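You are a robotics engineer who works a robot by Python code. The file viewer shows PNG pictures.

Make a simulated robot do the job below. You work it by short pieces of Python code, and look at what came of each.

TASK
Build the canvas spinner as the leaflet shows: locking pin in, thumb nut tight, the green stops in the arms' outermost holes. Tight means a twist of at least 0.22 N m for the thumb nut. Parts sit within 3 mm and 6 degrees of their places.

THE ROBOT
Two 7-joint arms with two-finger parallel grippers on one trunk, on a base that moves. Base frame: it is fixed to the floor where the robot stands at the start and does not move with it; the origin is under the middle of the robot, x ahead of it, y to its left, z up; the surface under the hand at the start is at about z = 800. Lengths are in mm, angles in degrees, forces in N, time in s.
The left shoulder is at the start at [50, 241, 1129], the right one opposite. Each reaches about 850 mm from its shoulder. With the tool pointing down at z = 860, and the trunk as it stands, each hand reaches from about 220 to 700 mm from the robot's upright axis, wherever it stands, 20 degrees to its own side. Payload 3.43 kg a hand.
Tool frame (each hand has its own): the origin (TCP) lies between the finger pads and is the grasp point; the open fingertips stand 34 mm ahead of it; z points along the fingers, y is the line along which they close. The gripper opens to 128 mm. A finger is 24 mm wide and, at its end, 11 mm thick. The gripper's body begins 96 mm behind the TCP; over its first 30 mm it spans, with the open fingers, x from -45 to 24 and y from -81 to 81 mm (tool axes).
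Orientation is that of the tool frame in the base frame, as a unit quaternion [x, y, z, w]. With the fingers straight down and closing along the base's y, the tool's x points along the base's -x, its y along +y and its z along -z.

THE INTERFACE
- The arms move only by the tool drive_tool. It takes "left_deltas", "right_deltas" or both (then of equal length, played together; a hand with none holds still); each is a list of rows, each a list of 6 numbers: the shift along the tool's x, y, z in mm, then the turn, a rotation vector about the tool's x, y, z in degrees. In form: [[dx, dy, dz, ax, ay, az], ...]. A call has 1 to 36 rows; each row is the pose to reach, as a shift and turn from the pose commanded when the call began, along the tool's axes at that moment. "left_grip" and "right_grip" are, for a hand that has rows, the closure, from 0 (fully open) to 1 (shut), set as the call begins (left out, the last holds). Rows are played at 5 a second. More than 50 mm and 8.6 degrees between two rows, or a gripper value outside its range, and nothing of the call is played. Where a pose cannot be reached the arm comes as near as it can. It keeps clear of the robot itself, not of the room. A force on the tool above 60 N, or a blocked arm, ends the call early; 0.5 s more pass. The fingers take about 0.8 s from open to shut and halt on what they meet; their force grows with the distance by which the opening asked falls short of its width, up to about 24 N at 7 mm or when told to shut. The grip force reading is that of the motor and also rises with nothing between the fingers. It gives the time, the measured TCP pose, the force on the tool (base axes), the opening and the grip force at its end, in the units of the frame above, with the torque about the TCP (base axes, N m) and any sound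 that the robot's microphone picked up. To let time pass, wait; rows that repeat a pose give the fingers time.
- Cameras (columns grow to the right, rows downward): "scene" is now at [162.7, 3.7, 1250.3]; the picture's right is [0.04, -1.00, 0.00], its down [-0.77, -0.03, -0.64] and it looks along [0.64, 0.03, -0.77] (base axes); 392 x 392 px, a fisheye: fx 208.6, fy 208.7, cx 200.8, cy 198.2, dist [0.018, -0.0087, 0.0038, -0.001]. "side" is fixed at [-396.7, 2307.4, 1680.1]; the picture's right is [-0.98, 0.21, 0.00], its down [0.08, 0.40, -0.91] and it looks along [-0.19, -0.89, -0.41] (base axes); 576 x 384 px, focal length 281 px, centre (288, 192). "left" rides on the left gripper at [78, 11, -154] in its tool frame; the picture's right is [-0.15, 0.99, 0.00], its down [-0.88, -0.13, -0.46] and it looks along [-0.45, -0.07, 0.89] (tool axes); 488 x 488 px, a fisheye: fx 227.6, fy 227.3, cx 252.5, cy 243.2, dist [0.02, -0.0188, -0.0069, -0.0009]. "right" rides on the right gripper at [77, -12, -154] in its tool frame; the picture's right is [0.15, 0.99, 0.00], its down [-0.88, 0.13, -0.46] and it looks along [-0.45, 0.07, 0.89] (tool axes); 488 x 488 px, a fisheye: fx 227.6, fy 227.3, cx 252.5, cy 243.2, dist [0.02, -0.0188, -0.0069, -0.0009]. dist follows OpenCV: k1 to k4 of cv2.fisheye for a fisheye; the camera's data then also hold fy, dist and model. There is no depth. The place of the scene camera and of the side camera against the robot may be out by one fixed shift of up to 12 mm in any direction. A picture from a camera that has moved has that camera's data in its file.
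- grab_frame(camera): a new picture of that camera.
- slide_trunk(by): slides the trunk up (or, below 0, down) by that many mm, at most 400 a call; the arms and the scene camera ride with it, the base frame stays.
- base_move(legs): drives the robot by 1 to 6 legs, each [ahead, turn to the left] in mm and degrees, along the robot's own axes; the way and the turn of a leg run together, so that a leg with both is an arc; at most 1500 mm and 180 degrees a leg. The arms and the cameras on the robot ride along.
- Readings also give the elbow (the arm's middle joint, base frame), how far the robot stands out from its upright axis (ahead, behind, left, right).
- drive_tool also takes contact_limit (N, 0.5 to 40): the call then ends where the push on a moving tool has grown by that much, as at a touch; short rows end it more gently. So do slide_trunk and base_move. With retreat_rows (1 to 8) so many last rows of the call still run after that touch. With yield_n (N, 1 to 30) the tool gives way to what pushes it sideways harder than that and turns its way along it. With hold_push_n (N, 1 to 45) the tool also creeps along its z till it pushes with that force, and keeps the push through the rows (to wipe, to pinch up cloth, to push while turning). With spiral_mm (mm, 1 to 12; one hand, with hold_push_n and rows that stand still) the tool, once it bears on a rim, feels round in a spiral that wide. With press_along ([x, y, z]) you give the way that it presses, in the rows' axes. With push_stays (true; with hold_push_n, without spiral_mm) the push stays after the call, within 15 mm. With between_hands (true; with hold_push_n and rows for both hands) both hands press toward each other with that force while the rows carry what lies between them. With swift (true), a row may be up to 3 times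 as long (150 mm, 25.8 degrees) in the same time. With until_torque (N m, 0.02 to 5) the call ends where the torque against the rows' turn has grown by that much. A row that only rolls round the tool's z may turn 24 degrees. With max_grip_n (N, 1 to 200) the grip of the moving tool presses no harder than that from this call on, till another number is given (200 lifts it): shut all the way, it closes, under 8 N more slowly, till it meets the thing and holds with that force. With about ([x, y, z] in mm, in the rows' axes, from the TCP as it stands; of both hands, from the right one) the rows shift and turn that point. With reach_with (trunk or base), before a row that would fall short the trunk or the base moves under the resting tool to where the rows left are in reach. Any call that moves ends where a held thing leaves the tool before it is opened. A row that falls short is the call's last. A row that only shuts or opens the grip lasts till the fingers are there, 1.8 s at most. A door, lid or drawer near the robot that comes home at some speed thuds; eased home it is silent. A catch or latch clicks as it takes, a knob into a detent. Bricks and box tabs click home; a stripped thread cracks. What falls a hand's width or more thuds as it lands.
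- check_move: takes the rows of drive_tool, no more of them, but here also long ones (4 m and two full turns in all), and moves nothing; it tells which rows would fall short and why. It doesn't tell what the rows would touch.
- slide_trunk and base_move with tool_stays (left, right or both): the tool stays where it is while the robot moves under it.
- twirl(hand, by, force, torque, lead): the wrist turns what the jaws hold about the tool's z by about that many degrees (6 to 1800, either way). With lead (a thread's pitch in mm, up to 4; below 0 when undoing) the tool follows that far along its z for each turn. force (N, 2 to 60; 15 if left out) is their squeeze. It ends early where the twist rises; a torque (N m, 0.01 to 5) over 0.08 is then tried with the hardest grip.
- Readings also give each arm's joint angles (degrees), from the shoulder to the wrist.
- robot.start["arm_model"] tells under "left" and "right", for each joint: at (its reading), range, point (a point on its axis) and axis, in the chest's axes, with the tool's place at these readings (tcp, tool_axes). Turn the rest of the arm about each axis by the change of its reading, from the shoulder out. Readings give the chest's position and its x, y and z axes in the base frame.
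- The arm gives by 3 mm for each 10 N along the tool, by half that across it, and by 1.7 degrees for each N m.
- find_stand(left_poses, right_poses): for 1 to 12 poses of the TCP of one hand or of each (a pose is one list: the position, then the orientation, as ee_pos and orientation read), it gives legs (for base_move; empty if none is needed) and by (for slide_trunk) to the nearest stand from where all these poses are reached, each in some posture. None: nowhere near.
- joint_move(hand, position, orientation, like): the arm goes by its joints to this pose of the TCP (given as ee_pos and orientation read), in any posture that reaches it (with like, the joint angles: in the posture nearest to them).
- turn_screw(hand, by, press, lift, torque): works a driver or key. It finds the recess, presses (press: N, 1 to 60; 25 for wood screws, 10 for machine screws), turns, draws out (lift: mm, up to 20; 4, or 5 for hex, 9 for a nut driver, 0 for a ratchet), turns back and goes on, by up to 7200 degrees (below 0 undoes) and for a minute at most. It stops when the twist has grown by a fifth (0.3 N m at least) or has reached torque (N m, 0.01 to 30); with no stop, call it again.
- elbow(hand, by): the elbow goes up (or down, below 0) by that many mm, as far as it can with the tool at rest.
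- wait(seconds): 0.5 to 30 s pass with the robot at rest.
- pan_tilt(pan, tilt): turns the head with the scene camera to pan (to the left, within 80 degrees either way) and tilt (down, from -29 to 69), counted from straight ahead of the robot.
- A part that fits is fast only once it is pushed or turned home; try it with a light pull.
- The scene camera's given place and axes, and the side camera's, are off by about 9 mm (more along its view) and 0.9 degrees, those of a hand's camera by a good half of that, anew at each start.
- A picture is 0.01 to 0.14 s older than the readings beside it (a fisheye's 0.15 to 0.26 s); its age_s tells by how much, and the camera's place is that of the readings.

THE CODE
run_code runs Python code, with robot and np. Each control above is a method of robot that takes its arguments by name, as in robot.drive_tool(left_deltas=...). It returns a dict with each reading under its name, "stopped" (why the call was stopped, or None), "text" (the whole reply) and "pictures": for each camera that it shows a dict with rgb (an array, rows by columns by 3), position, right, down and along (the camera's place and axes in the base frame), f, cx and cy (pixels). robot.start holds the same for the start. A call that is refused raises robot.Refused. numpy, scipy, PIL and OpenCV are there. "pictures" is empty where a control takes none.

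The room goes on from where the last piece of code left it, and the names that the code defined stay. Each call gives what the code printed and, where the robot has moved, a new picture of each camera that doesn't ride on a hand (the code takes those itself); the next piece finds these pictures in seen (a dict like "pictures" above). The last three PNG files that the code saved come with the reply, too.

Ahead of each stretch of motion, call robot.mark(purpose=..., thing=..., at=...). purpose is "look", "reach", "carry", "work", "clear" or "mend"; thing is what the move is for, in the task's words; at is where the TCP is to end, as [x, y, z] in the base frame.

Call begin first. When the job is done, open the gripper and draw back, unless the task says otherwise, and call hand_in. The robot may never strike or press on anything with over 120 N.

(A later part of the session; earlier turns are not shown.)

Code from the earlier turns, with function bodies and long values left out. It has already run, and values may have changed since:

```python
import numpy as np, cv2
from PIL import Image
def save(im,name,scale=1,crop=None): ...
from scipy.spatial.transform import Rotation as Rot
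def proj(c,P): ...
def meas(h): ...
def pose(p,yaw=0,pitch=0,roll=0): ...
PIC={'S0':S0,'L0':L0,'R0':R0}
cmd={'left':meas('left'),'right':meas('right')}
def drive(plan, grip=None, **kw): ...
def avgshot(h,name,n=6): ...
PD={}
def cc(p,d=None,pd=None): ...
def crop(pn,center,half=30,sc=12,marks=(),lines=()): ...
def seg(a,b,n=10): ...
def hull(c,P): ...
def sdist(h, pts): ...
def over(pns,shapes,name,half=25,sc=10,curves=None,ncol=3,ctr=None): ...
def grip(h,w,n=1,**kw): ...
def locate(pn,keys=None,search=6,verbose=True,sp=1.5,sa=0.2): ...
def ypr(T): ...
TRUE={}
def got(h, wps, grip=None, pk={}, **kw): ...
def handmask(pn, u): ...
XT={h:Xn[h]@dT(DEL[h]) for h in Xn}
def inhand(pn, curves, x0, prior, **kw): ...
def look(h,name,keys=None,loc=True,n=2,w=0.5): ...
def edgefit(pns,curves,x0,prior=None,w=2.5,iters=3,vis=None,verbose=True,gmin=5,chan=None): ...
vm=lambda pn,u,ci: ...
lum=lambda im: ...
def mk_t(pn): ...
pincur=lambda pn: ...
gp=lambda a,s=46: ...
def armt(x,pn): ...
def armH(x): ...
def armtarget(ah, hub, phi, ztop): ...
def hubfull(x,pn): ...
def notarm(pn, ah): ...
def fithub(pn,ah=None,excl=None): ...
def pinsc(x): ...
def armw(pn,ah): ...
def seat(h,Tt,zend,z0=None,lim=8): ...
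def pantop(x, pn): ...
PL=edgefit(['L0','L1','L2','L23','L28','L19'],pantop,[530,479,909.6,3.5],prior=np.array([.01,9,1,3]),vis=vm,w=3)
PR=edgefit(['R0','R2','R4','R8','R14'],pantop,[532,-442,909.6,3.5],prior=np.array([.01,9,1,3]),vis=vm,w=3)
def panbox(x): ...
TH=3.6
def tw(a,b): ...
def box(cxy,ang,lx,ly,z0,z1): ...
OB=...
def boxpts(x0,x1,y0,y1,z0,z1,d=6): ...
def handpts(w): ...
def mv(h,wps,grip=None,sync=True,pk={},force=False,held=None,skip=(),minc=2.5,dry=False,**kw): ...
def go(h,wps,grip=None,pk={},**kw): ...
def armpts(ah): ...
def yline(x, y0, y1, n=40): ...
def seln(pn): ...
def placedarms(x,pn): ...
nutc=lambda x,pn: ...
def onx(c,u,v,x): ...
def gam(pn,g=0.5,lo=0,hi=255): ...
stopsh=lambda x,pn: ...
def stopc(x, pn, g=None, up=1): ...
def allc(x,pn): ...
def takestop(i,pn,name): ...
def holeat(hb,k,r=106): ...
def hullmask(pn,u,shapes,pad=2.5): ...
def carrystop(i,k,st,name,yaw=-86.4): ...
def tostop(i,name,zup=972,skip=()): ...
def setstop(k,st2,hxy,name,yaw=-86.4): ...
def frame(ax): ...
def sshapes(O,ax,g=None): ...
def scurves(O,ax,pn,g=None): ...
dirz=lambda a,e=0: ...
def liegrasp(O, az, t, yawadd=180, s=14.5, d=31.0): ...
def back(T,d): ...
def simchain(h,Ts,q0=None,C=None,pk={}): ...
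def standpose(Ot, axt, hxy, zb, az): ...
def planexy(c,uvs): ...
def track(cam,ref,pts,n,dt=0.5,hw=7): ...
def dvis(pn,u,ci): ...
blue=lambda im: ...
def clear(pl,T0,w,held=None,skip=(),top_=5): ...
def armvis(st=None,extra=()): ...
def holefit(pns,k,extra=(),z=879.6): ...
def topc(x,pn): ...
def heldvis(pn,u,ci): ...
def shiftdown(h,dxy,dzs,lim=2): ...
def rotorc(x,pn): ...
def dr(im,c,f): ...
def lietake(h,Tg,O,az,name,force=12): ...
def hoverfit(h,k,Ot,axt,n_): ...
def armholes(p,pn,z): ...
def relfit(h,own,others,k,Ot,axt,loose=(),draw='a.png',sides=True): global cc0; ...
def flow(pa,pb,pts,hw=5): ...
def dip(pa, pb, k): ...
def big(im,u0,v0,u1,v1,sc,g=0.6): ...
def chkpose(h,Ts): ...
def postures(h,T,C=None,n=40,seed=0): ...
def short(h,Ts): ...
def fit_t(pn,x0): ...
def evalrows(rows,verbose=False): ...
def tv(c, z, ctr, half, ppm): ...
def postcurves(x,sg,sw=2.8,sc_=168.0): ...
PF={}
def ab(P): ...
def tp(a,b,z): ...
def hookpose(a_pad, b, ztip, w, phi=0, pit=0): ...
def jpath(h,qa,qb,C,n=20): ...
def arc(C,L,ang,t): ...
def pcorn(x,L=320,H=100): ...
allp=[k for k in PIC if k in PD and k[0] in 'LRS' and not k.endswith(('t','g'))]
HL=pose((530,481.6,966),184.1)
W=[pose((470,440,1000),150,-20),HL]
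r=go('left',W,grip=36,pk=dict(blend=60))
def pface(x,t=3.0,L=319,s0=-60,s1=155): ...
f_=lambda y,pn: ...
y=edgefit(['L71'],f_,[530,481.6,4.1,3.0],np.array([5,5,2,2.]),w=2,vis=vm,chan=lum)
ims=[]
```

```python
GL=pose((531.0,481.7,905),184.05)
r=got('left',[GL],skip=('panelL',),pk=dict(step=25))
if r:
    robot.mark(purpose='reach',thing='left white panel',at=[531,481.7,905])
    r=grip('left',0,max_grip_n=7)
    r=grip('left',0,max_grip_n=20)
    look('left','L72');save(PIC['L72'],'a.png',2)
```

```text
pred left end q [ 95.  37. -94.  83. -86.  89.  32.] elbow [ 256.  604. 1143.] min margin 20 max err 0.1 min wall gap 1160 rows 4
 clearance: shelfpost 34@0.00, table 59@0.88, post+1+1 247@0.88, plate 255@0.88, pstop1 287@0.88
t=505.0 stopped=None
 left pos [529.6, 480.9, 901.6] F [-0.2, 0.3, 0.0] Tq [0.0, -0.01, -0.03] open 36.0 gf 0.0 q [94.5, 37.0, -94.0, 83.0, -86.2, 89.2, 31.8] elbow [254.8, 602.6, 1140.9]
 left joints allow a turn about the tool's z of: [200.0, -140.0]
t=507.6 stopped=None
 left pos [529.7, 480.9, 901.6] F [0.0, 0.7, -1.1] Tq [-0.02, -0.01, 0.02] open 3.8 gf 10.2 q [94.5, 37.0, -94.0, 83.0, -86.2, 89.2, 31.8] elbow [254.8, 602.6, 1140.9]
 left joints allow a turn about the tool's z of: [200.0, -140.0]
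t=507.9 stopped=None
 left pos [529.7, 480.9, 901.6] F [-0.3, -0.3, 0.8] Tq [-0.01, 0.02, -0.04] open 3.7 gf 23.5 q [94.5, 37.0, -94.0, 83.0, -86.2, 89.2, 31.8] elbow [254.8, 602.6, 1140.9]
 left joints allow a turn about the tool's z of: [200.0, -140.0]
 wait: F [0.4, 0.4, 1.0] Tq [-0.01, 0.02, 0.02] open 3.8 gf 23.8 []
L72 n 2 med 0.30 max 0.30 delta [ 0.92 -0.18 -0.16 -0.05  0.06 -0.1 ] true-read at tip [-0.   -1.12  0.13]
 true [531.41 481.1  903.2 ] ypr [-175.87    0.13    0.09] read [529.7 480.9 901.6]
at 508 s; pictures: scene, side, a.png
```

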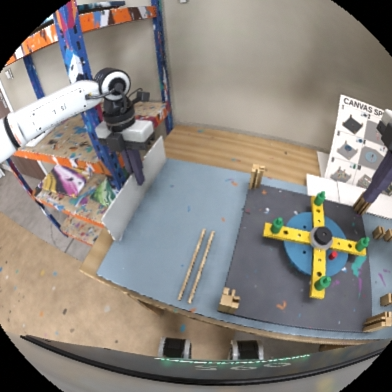

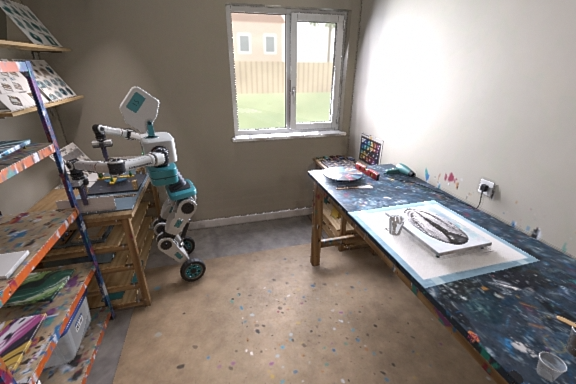

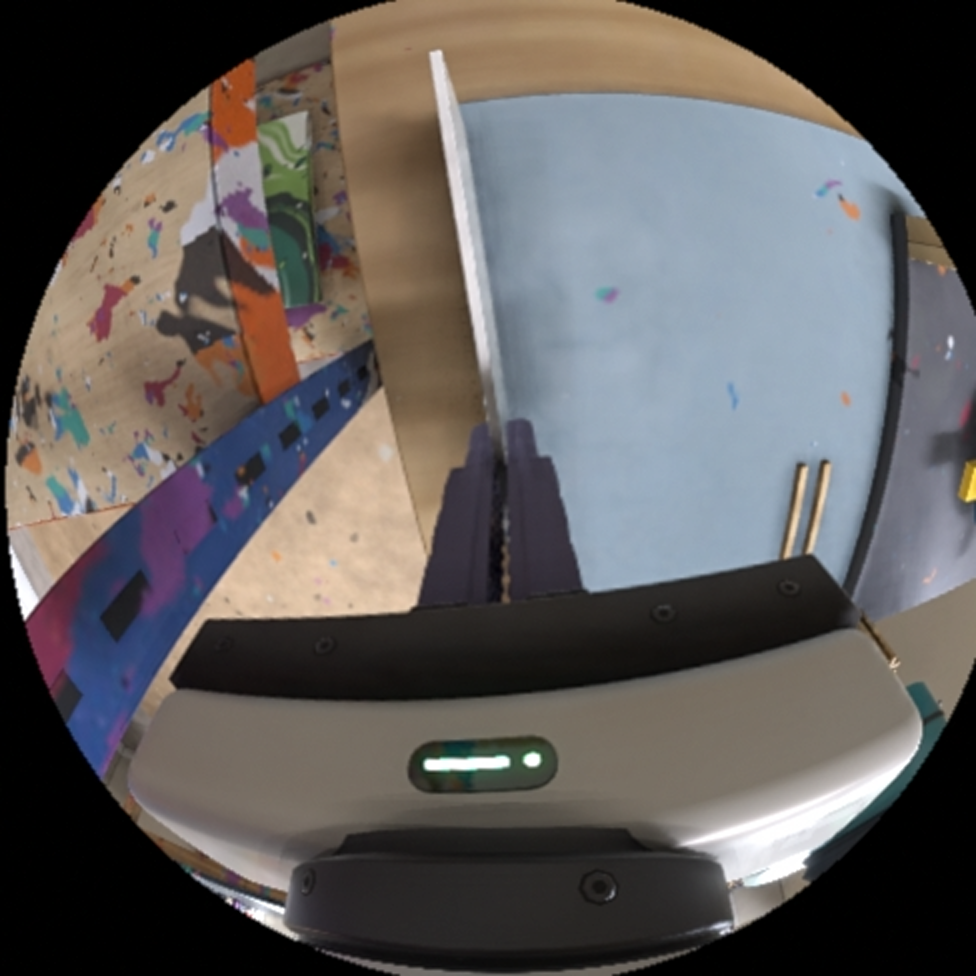

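```python
PLEN=319.0;PT=4.0;PH=100.0
def Tof(p,rv=(0,0,0)):
    T=np.eye(4);T[:3,:3]=Rot.from_rotvec(np.radians(rv)).as_matrix();T[:3,3]=p;return T
def xf(T,P): return np.asarray(P,float)@T[:3,:3].T+T[:3,3]
def PANt(x):
    # panel frame (origin: middle of the bottom edge, z up) in the tool frame; x: dx, dy, top z in the tool, roll, tilt in plane, yaw
    return Tof([x[0],x[1],0],x[3:6])@Tof([0,0,x[2]+PH],(180,0,0))
def pedges(T,cam,s0=20,bias=0.0,L=None):
    # silhouette of the panel seen from nearly above: top edge on the far side, bottom edge on the camera's side, end of the top face, end's upright edge
    L=L or PLEN;sg=np.sign((np.linalg.inv(T)@np.r_[cam,1])[1]);h=PT/2+bias
    return [xf(T,seg([s0,-sg*h,PH],[L/2-5,-sg*h,PH],50)),xf(T,seg([s0,sg*h,0],[L/2-12,sg*h,0],50)),xf(T,seg([L/2+bias,-1,PH],[L/2+bias,1,PH],5)),
            xf(T,seg([L/2,sg*h,15],[L/2,sg*h,88],16)),xf(T,seg([s0+20,sg*PT/2,PH],[L/2-30,sg*PT/2,PH],40))]
cam=XT['left'][:3,3];print(cam)
f_=lambda y,pn:pedges(PANt([y[0],y[1],-6.4,y[2],0,y[3]]),cam,bias=y[4])[:4]
y=inhand('L72',f_,[0,0,0,0,0.2],np.array([3,1,1,1,0.15]),w=1.5,chan=lum,gmin=3)
def showfit(pn,curves,ctrs,name,half=16,sc=12):
    c=cc(pn);ims=[]
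    for P in ctrs:
        ims.append(crop(pn,proj(c,P),half,sc,lines=[(proj(c,Q),(255,0,0)) for Q in curves]));ims.append(crop(pn,proj(c,P),half,sc))
    im=np.vstack([np.hstack(ims[::2]),np.hstack(ims[1::2])])
    if name: Image.fromarray(im).save(name)
    return im
showfit('L72t',pedges(PANt([y[0],y[1],-6.4,y[2],0,y[3]]),cam,bias=y[4]),[[155,0,-6],[159,0,85],[80,0,-6],[25,0,-6]],'a.png');
```

```text
[  76.28   10.51 -155.57]
fit [ 0.01 -0.42  0.08  0.13 -0.11] n 125 med res 0.07 px
at 508 s; pictures: a.png
```

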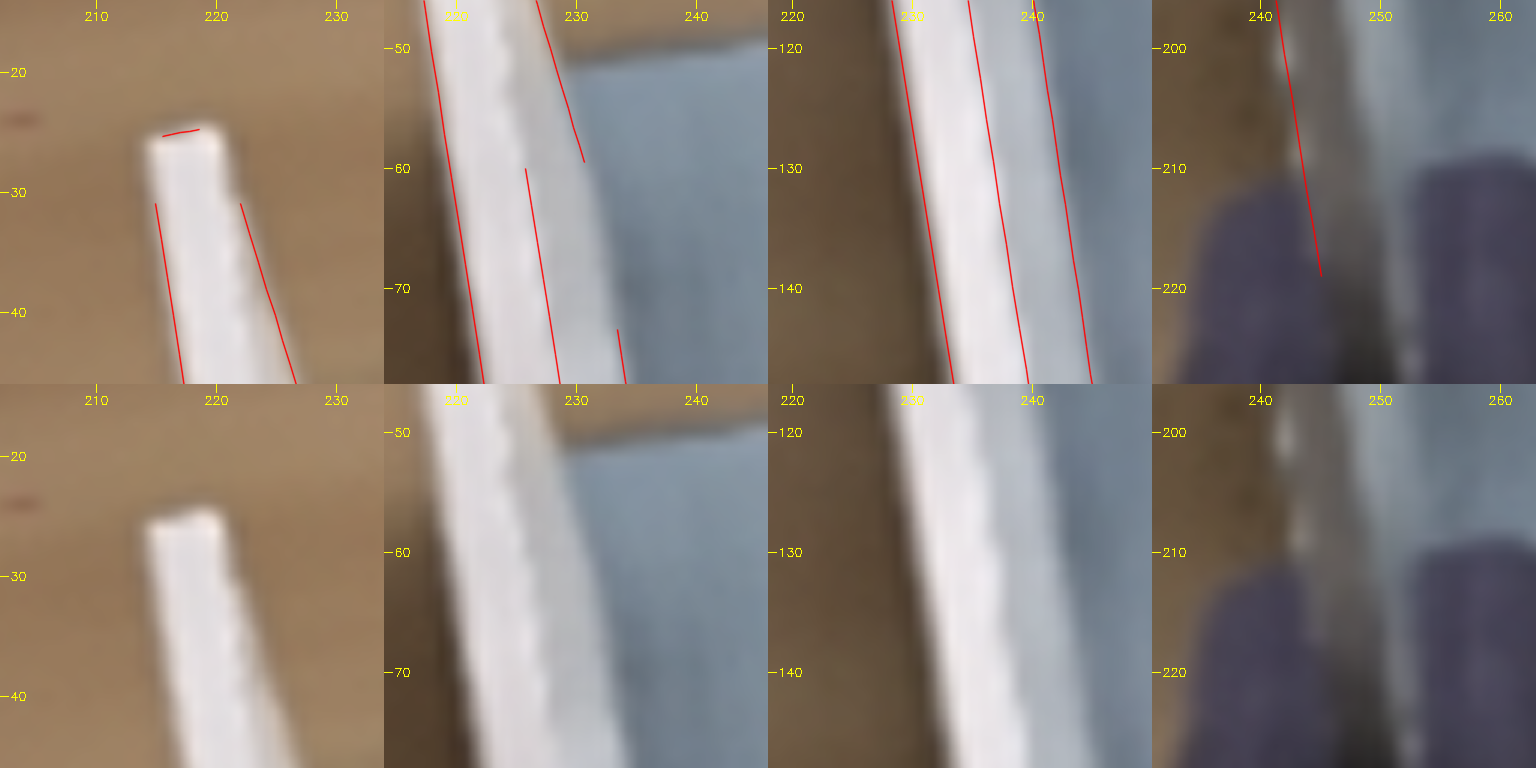

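```python
SL={'left':Tof(tp(-0.15,167.75,827.5),(0,0,TH)),'right':Tof(tp(0.4,-167.85,827.5),(0,0,TH+0.085)),'far':Tof(tp(168.15,0.1,827.5),(0,0,TH+90+0.14)),'near':Tof(tp(-167.9,-0.2,827.5),(0,0,TH+90+0.05))}
PAN={'left':PANt([y[0],y[1],-6.4,y[2],0,y[3]])}
def heldpts(h): return xf(PAN[h],boxpts(-PLEN/2,PLEN/2,-2,2,0,PH,5))
def slotpose(h,name,zb,flip=False,d=(0,0),tilt=0):
    S=SL[name]@Tof([d[0],d[1],zb-827.5],(0,0,180 if flip else 0))@Tof([0,0,0],(0,tilt,0));return S@np.linalg.inv(PAN[h])
del OB['panelL']
HS=slotpose('left','left',899.5);print(HS[:3,3],ypr(HS))
A=TRUE['left'].copy();A[:3,3]+=[-3,-25,85]
B=slotpose('left','left',916,d=(0,12))
robot.mark(purpose='carry',thing='left white panel',at=list(map(float,slotpose('left','left',827.5)[:3,3])))
r=got('left',[A,B,HS],held=heldpts('left'),skip=('table',),pk=dict(blend=50,step=34))
if r:
    look('left','L73');save(PIC['L73'],'a.png',2)
    avgshot('scene','S34',6);locate('S34',search=5);save(PIC['S34'],'s.png',2.5)
```

```text
[491.63 185.59 993.1 ] [-176.27    0.      0.08]
 pred left end q [105.   3. -88.  85. -75.  94.  69.] elbow [ 349.  450. 1203.] min margin 17 max err 0.2 min wall gap 1003 rows 12
 clearance: post+1+1 6@0.98, post-1+1 6@0.98, shelfpost 38@0.00, armLeft 42@0.98, pstop1 49@0.98
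t=511.2 stopped=None
 left pos [488.3, 185.2, 991.6] F [-0.1, 0.6, -0.5] Tq [-0.02, -0.03, 0.0] open 3.8 gf 24.3 q [105.2, 2.8, -88.1, 86.2, -75.1, 93.7, 69.6] elbow [347.9, 451.1, 1204.5]
 left joints allow a turn about the tool's z of: [240.0, -130.0]
 wait: F [0.1, 0.1, -1.1] Tq [-0.04, 0.02, 0.02] open 3.8 gf 24.4 []
L73 n 22 med 0.11 max 0.33 delta [ 1.29 -0.46  1.12  0.02  0.07 -0.01] true-read at tip [-0.18 -1.52 -1.23]
 true [489.2  184.35 992.14] ypr [-176.36    0.04   -0.1 ] read [488.2 185.7 991.7]
S34 n 19 med 0.13 max 0.35 delta [ 0.26  0.01  1.7   0.08 -0.14 -0.02] true-read at tip [ 1.8   1.42 -1.58]
at 512 s; pictures: scene, side, a.png, s.png
```

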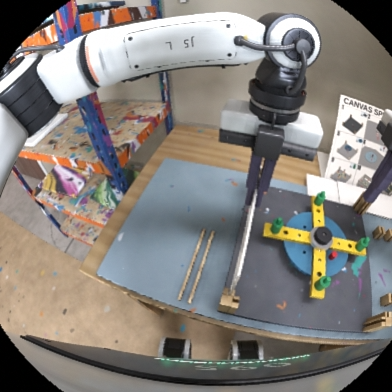

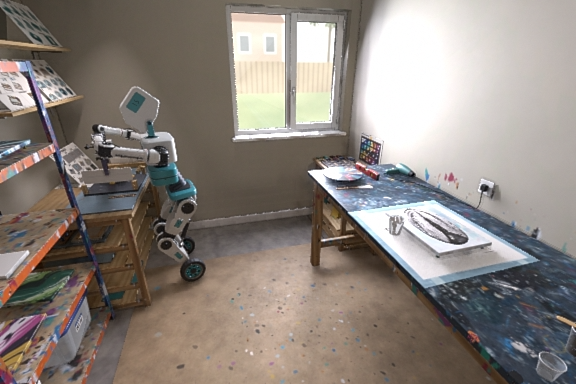

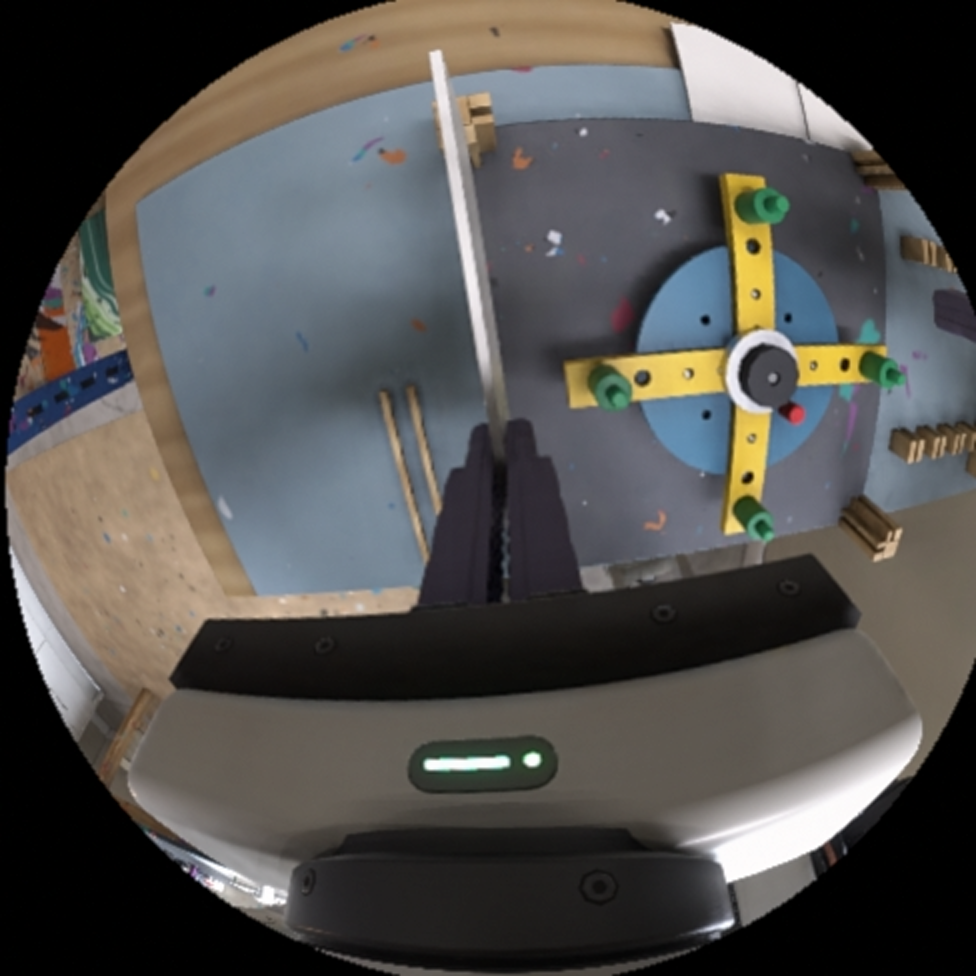

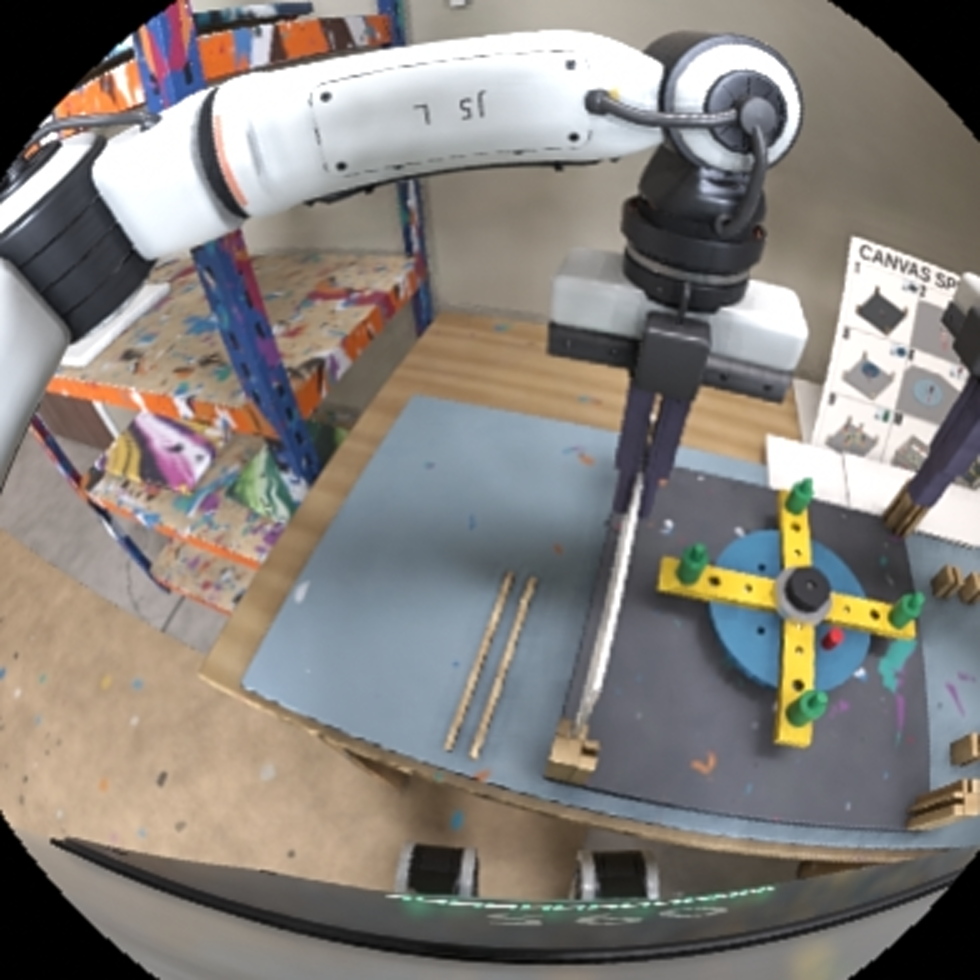

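```python
def pwire(T,L=None):
    L=L or PLEN;o=[]
    for s_ in(-2,2): o.append(xf(T,np.vstack([seg([-L/2,s_,0],[L/2,s_,0],30),seg([L/2,s_,0],[L/2,s_,PH]),seg([L/2,s_,PH],[-L/2,s_,PH],30),seg([-L/2,s_,PH],[-L/2,s_,0])])))
    return o
def postwire(sg):
    x=PF[sg];pts=[(180,149),(180,180),(149,180),(149,170.8),(161,170.8),(161,165.2),(149,165.2),(149,160.3),(160.3,160.3),(160.3,149),(165.2,149),(165.2,161),(170.8,161),(170.8,149),(180,149)]
    return [np.array([np.r_[tw(a*sg[0]+x[0],b*sg[1]+x[1]),894] for a,b in pts])]
def rel(h,name,flip=False):
    D=np.linalg.inv(SL[name]@Tof([0,0,0],(0,0,180 if flip else 0)))@TRUE[h]@PAN[h]
    e=xf(D,[[PLEN/2,0,0],[-PLEN/2,0,0],[0,0,PH]]);print(' in slot frame: +end',e[0].round(2),' -end',e[1].round(2),' top',e[2].round(2));return D
rel('left','left')
TP=TRUE['left']@PAN['left']
def endview(pn,TP,sg,end,half=18,sc=14):
    c=cc(pn);P=xf(TP,[end*PLEN/2,0,0]);u=proj(c,P)
    a=crop(pn,u,half,sc,lines=[(proj(c,Q),(255,0,0)) for Q in pwire(TP)]+[(proj(c,Q),(0,255,255)) for Q in postwire(sg)]);return np.vstack([a,crop(pn,u,half,sc)])
Image.fromarray(np.hstack([endview('L73',TP,(1,1),1),endview('S34',TP,(-1,1),-1)])).save('a.png')
y2=inhand('L73',lambda y,pn:pedges(PANt([y[0],y[1],-6.4,y[2],0,y[3]]),cam,bias=y[4])[:3],y,np.array([3,1,1,1,0.15]),w=1.5,chan=lum,gmin=3)
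```

```text
in slot frame: +end [156.92  -1.05  70.92]  -end [-162.08   -0.53   71.17]  top [ -2.5   -1.1  171.04]
fit [ 0.08 -0.3  -0.03  0.06 -0.11] n 110 med res 0.06 px
at 512 s; pictures: a.png
```

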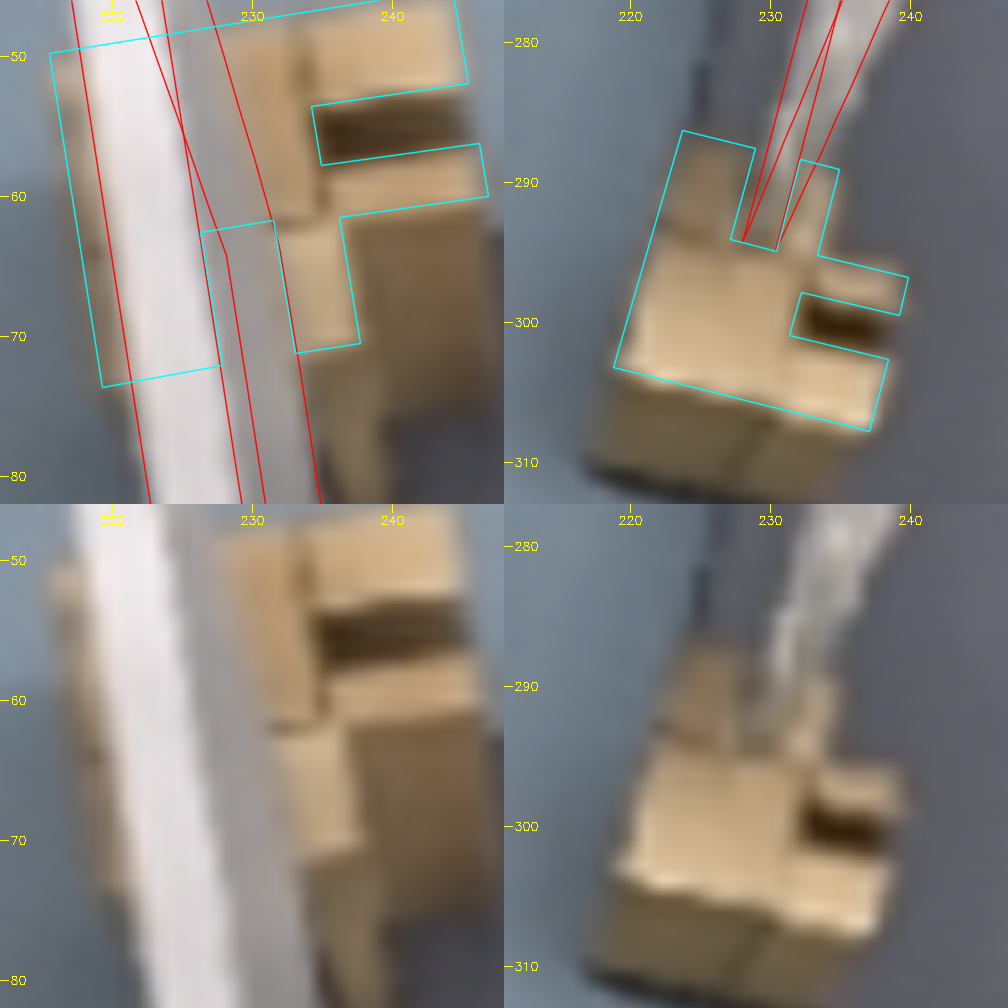

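```python
def postoff(pn,sg,TP,w=1.3):
    c=cc(pn);hl=hull(c,xf(TP,boxpts(-PLEN/2,PLEN/2,-2,2,0,PH,20)))
    L=[((180,151),(180,178)),((151,180),(178,180)),((149,172),(149,178)),((172,149),(178,149)),
       ((151,170.8),(159,170.8)),((151,165.2),(159,165.2)),((170.8,151),(170.8,159)),((165.2,151),(165.2,159)),((151,160.3),(158,160.3)),((160.3,151),(160.3,158)),((149,161.5),(149,164)),((161.5,149),(164,149))]
    cv=lambda x,pn:[seg(np.r_[tw(a[0]*sg[0]+x[0],a[1]*sg[1]+x[1]),894],np.r_[tw(b[0]*sg[0]+x[0],b[1]*sg[1]+x[1]),894],12 if i<2 else (6 if i<10 else 3)) for i,(a,b) in enumerate(L)]
    x=edgefit([pn],cv,PF[sg][:2],np.array([1.5,1.5]),w=w,vis=lambda pn,u,ci:handmask(pn,u)&(sdist(hl,u)<-2),chan=lum,verbose=False)
    print(' post',sg,'in',pn,'seen off by',(x-PF[sg][:2]).round(2));return x-PF[sg][:2]
o1=postoff('L73',(1,1),TP);o2=postoff('S34',(-1,1),TP)
# near end of the panel in the scene picture
c=cc('S34');print(np.linalg.inv(TP)@np.r_[c['position'],1])
def nearsil(y,pn):
    T=TP@Tof([y[0],y[1],0]);return [xf(T,seg([-150,2+y[2],PH],[-40,2+y[2],PH],30)),xf(T,seg([-150,-2-y[2],PH],[-40,-2-y[2],PH],30))]
yy=edgefit(['S34'],nearsil,[0,0,0],np.array([.01,2,1]),w=1.5,chan=lum)
showfit('S34',pwire(TP),xf(TP,[[-159,0,100],[-90,0,100],[-30,0,100]]),'a.png',half=14,sc=16);
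```

```text
post (1, 1) in L73 seen off by [-0.54  0.23]
 post (-1, 1) in S34 seen off by [-0.39 -0.51]
[-251.95   13.65  344.84    1.  ]
fit [ 0.   -0.49  0.11] n 51 med res 0.09 px
at 512 s; pictures: a.png
```

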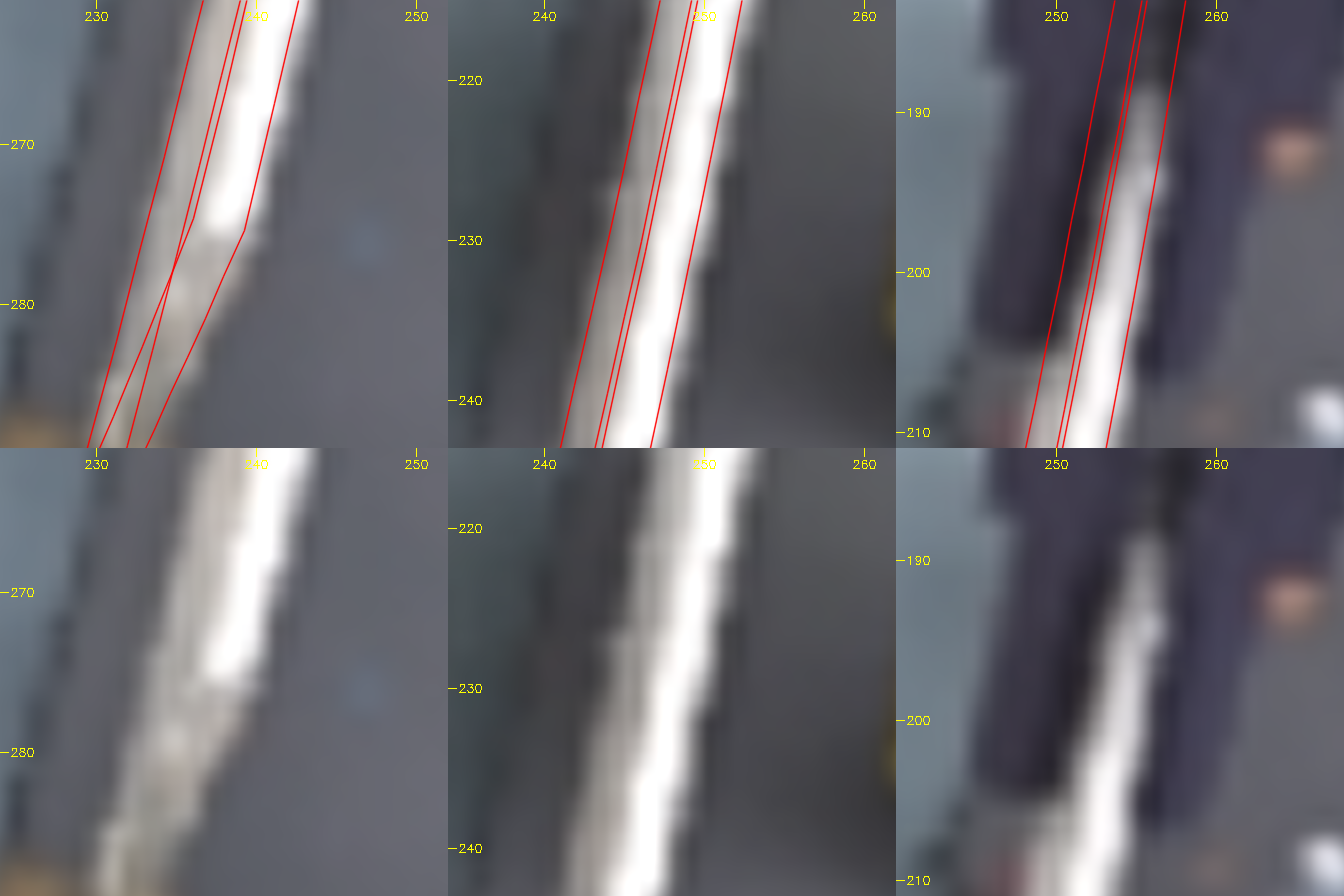

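```python
def sp2(h,name,zb,da=0,e1=0,e2=0,flip=False):
    # e1, e2: sideways offsets of the + and - end in the slot's frame (after flip)
    S=SL[name]@Tof([0,0,0],(0,0,180 if flip else 0))@Tof([da,(e1+e2)/2,zb-827.5],(0,0,np.degrees((e1-e2)/320)));return S@np.linalg.inv(PAN[h])
cmd['left']=TRUE['left'].copy()
pl=[sp2('left','left',z,-0.1,0.23,-0.02) for z in(898.3,897.5,895.5,893,890,887)]
r=drive({'left':pl},contact_limit=2.0)
look('left','L74');rel('left','left');TP=TRUE['left']@PAN['left']
avgshot('scene','S35',6);locate('S35',search=5)
Image.fromarray(np.hstack([endview('L74',TP,(1,1),1),endview('S35',TP,(-1,1),-1)])).save('a.png')
y2=inhand('L74',lambda y,pn:pedges(PANt([y[0],y[1],-6.4,y[2],0,y[3]]),cam,bias=y[4])[:3],y,np.array([3,1,1,1,0.15]),w=1.5,chan=lum,gmin=3)
```

```text
t=513.3 stopped=None
 left pos [492.1, 186.8, 980.1] F [0.8, -0.4, -1.9] Tq [-0.06, 0.01, 0.02] open 3.8 gf 24.3 q [104.1, 3.1, -89.0, 86.3, -76.1, 92.7, 69.2] elbow [348.8, 449.2, 1195.7]
 left joints allow a turn about the tool's z of: [240.0, -130.0]
 wait: F [-0.4, 0.4, -1.3] Tq [-0.02, -0.02, 0.03] open 3.8 gf 24.2 []
L74 n 21 med 0.12 max 0.41 delta [ 1.39 -1.18 -0.11 -0.06  0.05  0.01] true-read at tip [ 0.79 -1.64 -0.36]
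 true [492.09 186.4  980.41] ypr [-176.31    0.04   -0.08] read [492.  186.8 980.1]
 in slot frame: +end [159.93   0.93  59.19]  -end [-159.07    1.13   59.44]  top [  0.51   0.76 159.31]
S35 n 19 med 0.12 max 0.35 delta [ 0.26  0.06  1.6   0.07 -0.14 -0.02] true-read at tip [ 1.7   1.44 -1.57]
fit [ 0.06 -0.34 -0.06  0.06 -0.11] n 110 med res 0.06 px
at 514 s; pictures: scene, side, a.png
```

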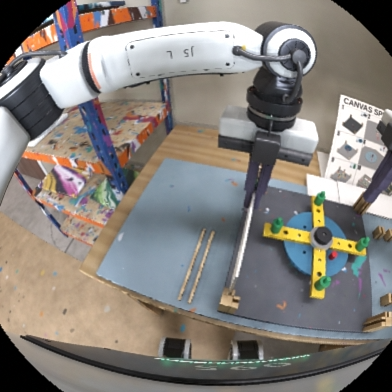

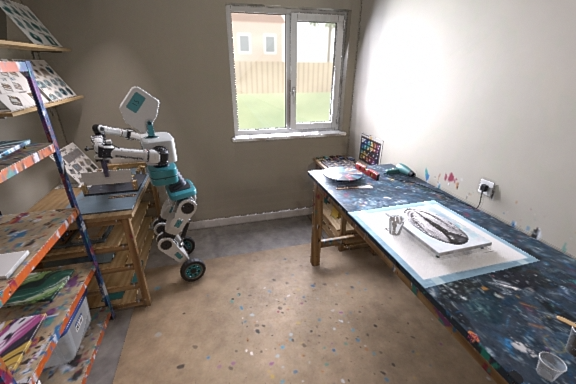

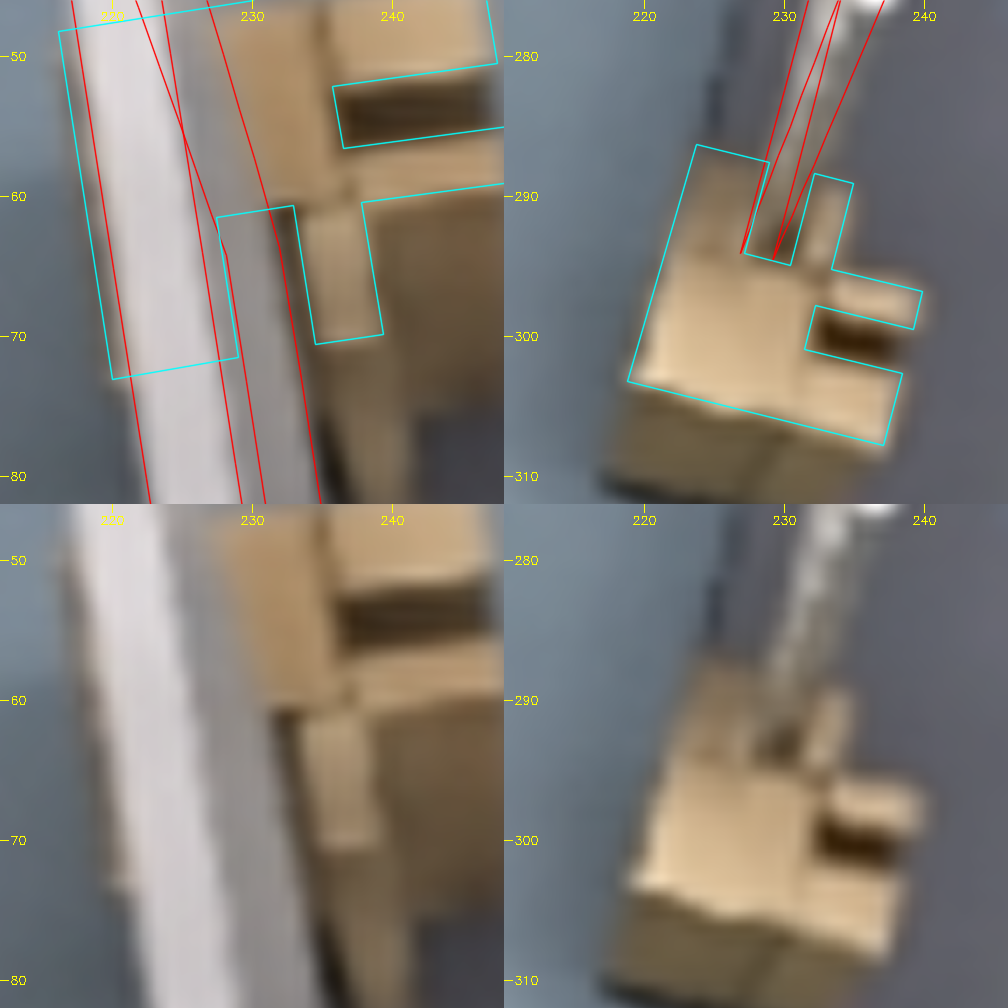

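```python
cmd['left']=TRUE['left'].copy()
pl=[sp2('left','left',z,0.0,0.3,0.3) for z in(882,872,862,852,842,834,830.5,828.5,827,825.5,824.5)]
r=drive({'left':pl},contact_limit=4.0)
look('left','L75');rel('left','left');TP=TRUE['left']@PAN['left']
y2=inhand('L75',lambda y,pn:pedges(PANt([y[0],y[1],-6.4,y[2],0,y[3]]),cam,bias=y[4])[:3],y,np.array([3,1,1,1,0.15]),w=1.5,chan=lum,gmin=3)
save(PIC['L75'],'a.png',2)
```

```text
t=517.2 stopped=None
 left pos [491.4, 186.2, 920.8] F [0.6, 0.1, 1.4] Tq [-0.06, 0.02, -0.02] open 3.8 gf 23.9 q [98.6, 3.8, -93.4, 89.1, -81.2, 86.9, 70.4] elbow [351.2, 457.2, 1166.5]
 left joints allow a turn about the tool's z of: [240.0, -100.0]
 wait: F [0.5, -0.3, 1.9] Tq [-0.05, 0.06, 0.01] open 3.8 gf 24.1 []
L75 n 13 med 0.08 max 0.30 delta [ 1.04 -0.77 -0.09  0.08  0.05  0.01] true-read at tip [ 0.88 -1.28 -0.37]
 true [492.56 186.58 920.57] ypr [-176.27    0.03    0.43] read [491.4 186.1 920.7]
 in slot frame: +end [160.44   0.36  -0.62]  -end [-158.56    0.35   -0.44]  top [ 1.    0.97 99.47]
fit [ 0.13 -0.4  -0.01  0.07 -0.11] n 110 med res 0.06 px
at 518 s; pictures: scene, side, a.png
```

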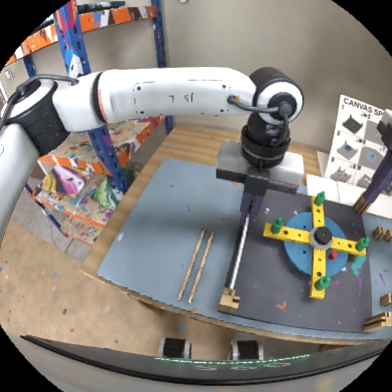

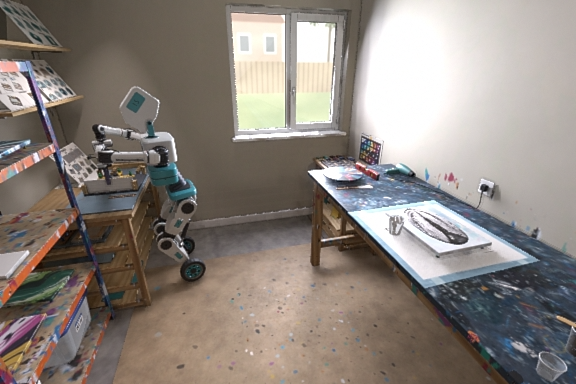

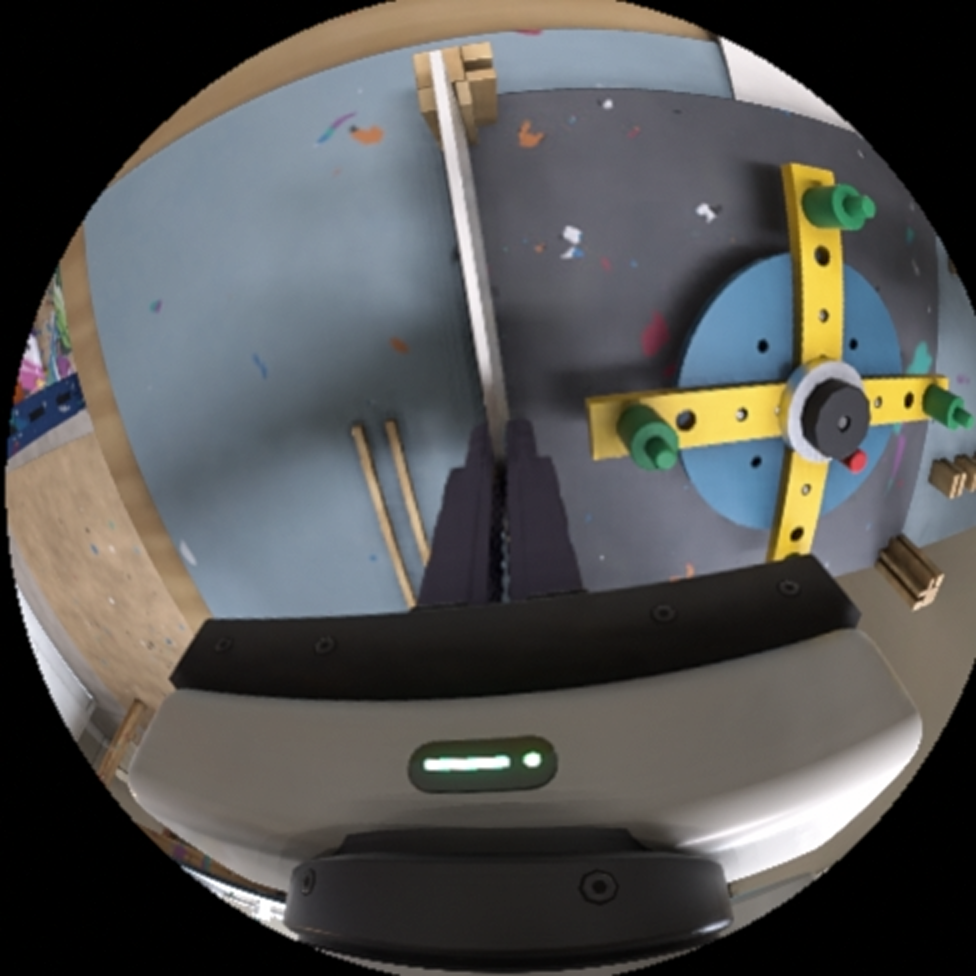

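```python
OB['slotL']=box(tw(0,167.8),TH,320,4,827.5,927.5)
robot.mark(purpose='clear',thing='left white panel',at=[560,350,995])
r=grip('left',18)
A=meas('left');A[2,3]+=75
PK_L=pose((560,350,995),135,-35)
r=go('left',[A,PK_L],grip=18,pk=dict(blend=22),skip=())
if r:
    look('left','L76');save(PIC['L76'],'a.png',2)
```

```text
t=518.5 stopped=None
 left pos [490.9, 187.4, 919.4] F [-0.3, -0.4, 0.3] Tq [0.0, -0.03, 0.0] open 17.6 gf 0.1 q [98.6, 3.7, -93.6, 89.4, -81.6, 86.7, 70.8] elbow [351.2, 457.2, 1166.5]
 left joints allow a turn about the tool's z of: [240.0, -100.0]
 pred left end q [ 91.  43. -79. 102. -84.  66.  -4.] elbow [ 229.  623. 1129.] min margin 23 max err 0.2 min wall gap 1008 rows 11
 clearance: slotL 6@0.00, armLeft 23@0.00, pstop1 26@0.00, plate 62@0.00, disc 70@0.00
t=521.4 stopped=None
 left pos [561.8, 350.0, 994.7] F [0.7, 0.0, 0.0] Tq [-0.02, 0.0, -0.02] open 17.6 gf 0.1 q [91.5, 43.2, -79.7, 101.8, -84.3, 65.9, -4.3] elbow [228.7, 622.4, 1130.4]
 left joints allow a turn about the tool's z of: [160.0, -180.0]
 wait: F [0.3, -0.4, 0.0] Tq [0.0, 0.01, 0.04] open 17.6 gf 0.0 []
L76 n 5 med 0.12 max 0.18 delta [ 1.31  0.67  0.51 -0.01  0.04  0.02] true-read at tip [-1.48 -0.38 -0.72]
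 true [559.79 350.92 994.93] ypr [135.2  -34.79  -0.13] read [561.8 350.2 994.7]
at 522 s; pictures: scene, side, a.png
```

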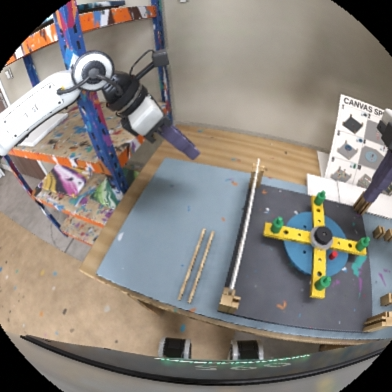

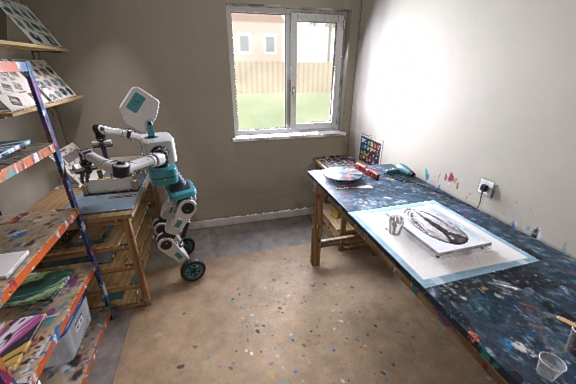

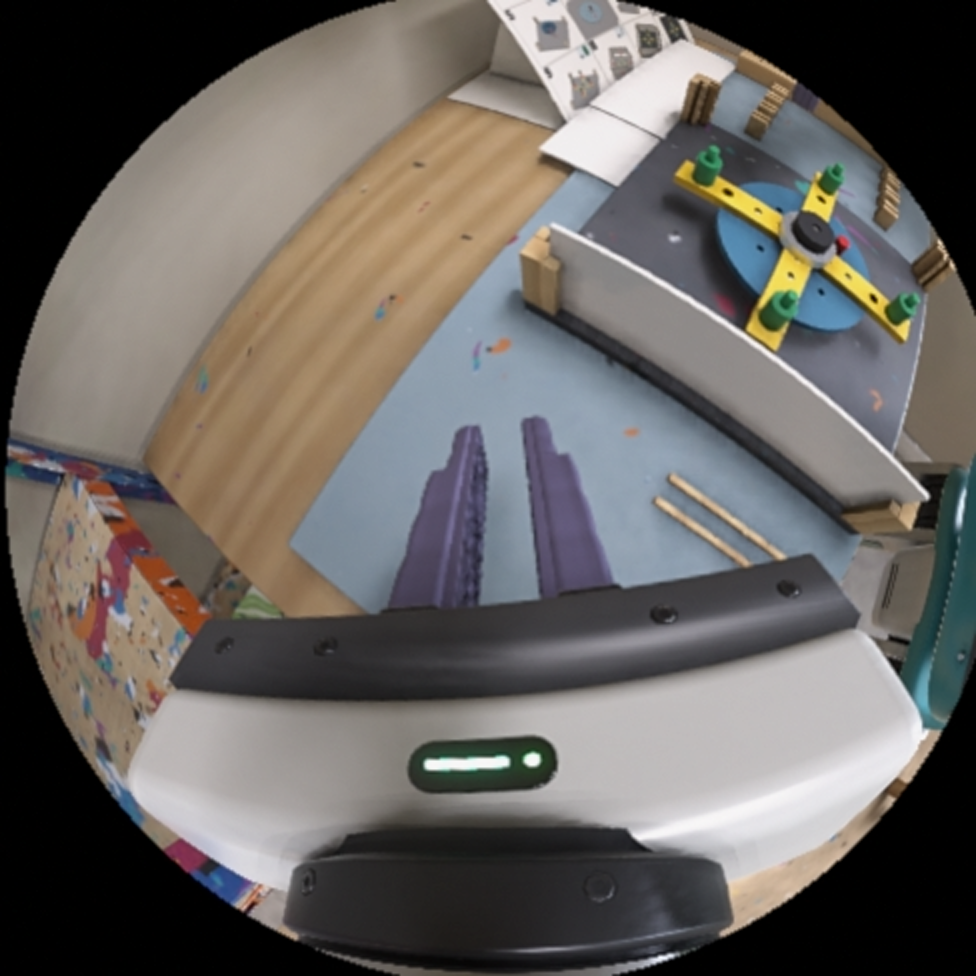

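```python
def lyT(a0,zb,th,bc,yaw=0,tilt=0):
    # lying panel: frame x along +b (length), z across its width (from near edge to far edge), origin mid of the near edge (mid thickness); a0,zb: that point
    ea=np.r_[tw(1,0)-tw(0,0),0];eb=np.r_[tw(0,1)-tw(0,0),0];ez=np.array([0,0,1.])
    zz=np.cos(np.radians(th))*ea+np.sin(np.radians(th))*ez
    T=np.eye(4);T[:3,:3]=Rot.from_rotvec(np.radians(tilt)*ea).as_matrix()@Rot.from_euler('z',yaw,degrees=True).as_matrix()@np.c_[eb,np.cross(zz,eb),zz];T[:3,3]=tp(a0,bc,zb);return T
PLEN=320.0
T_=lyT(181,811.7,7,-160);print(T_.round(2))
def b2c(x,pn):
    T=lyT(x[0],811.7,x[1],x[2],x[3]);c=cc(pn)['position'];side=np.linalg.inv(T)@np.r_[c,1]
    return [xf(T,seg([105,2,100],[157,2,100],24)),xf(T,seg([160,2 if side[0]<160 else -2,30],[160,2 if side[0]<160 else -2,96],24))]
PN2=['R81','L76','R61','R60','R35','R44','R53','L70','L40','L69']
x2=edgefit(PN2,b2c,[181,6,-160,0],np.array([3,5,5,0.3]),w=2.5,vis=vm,chan=lum)
TB2=lyT(x2[0],811.7,x2[1],x2[2],x2[3]);print(xf(TB2,[[160,2,100],[160,-2,100],[160,2,0]]),ab(xf(TB2,[[160,2,100],[160,-2,100],[160,2,0]])))
over(PN2[:6],None,'a.png',half=40,sc=6,curves=lambda pn:pwire(TB2),ncol=3,ctr=tp(250,-30,820))
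```

```text
[[  -0.06   -0.12    0.99  692.99]
 [   1.     -0.01    0.06 -129.72]
 [   0.      0.99    0.12  811.7 ]
 [   0.      0.      0.      1.  ]]
fit [ 179.5     6.09 -159.93    0.2 ] n 453 med res 0.22 px
[[779.9   36.48 824.3 ]
 [780.32  36.51 820.32]
 [680.68  29.9  813.69]] [[278.18   0.41]
 [278.6    0.41]
 [178.74   0.07]]
at 522 s; pictures: a.png
```

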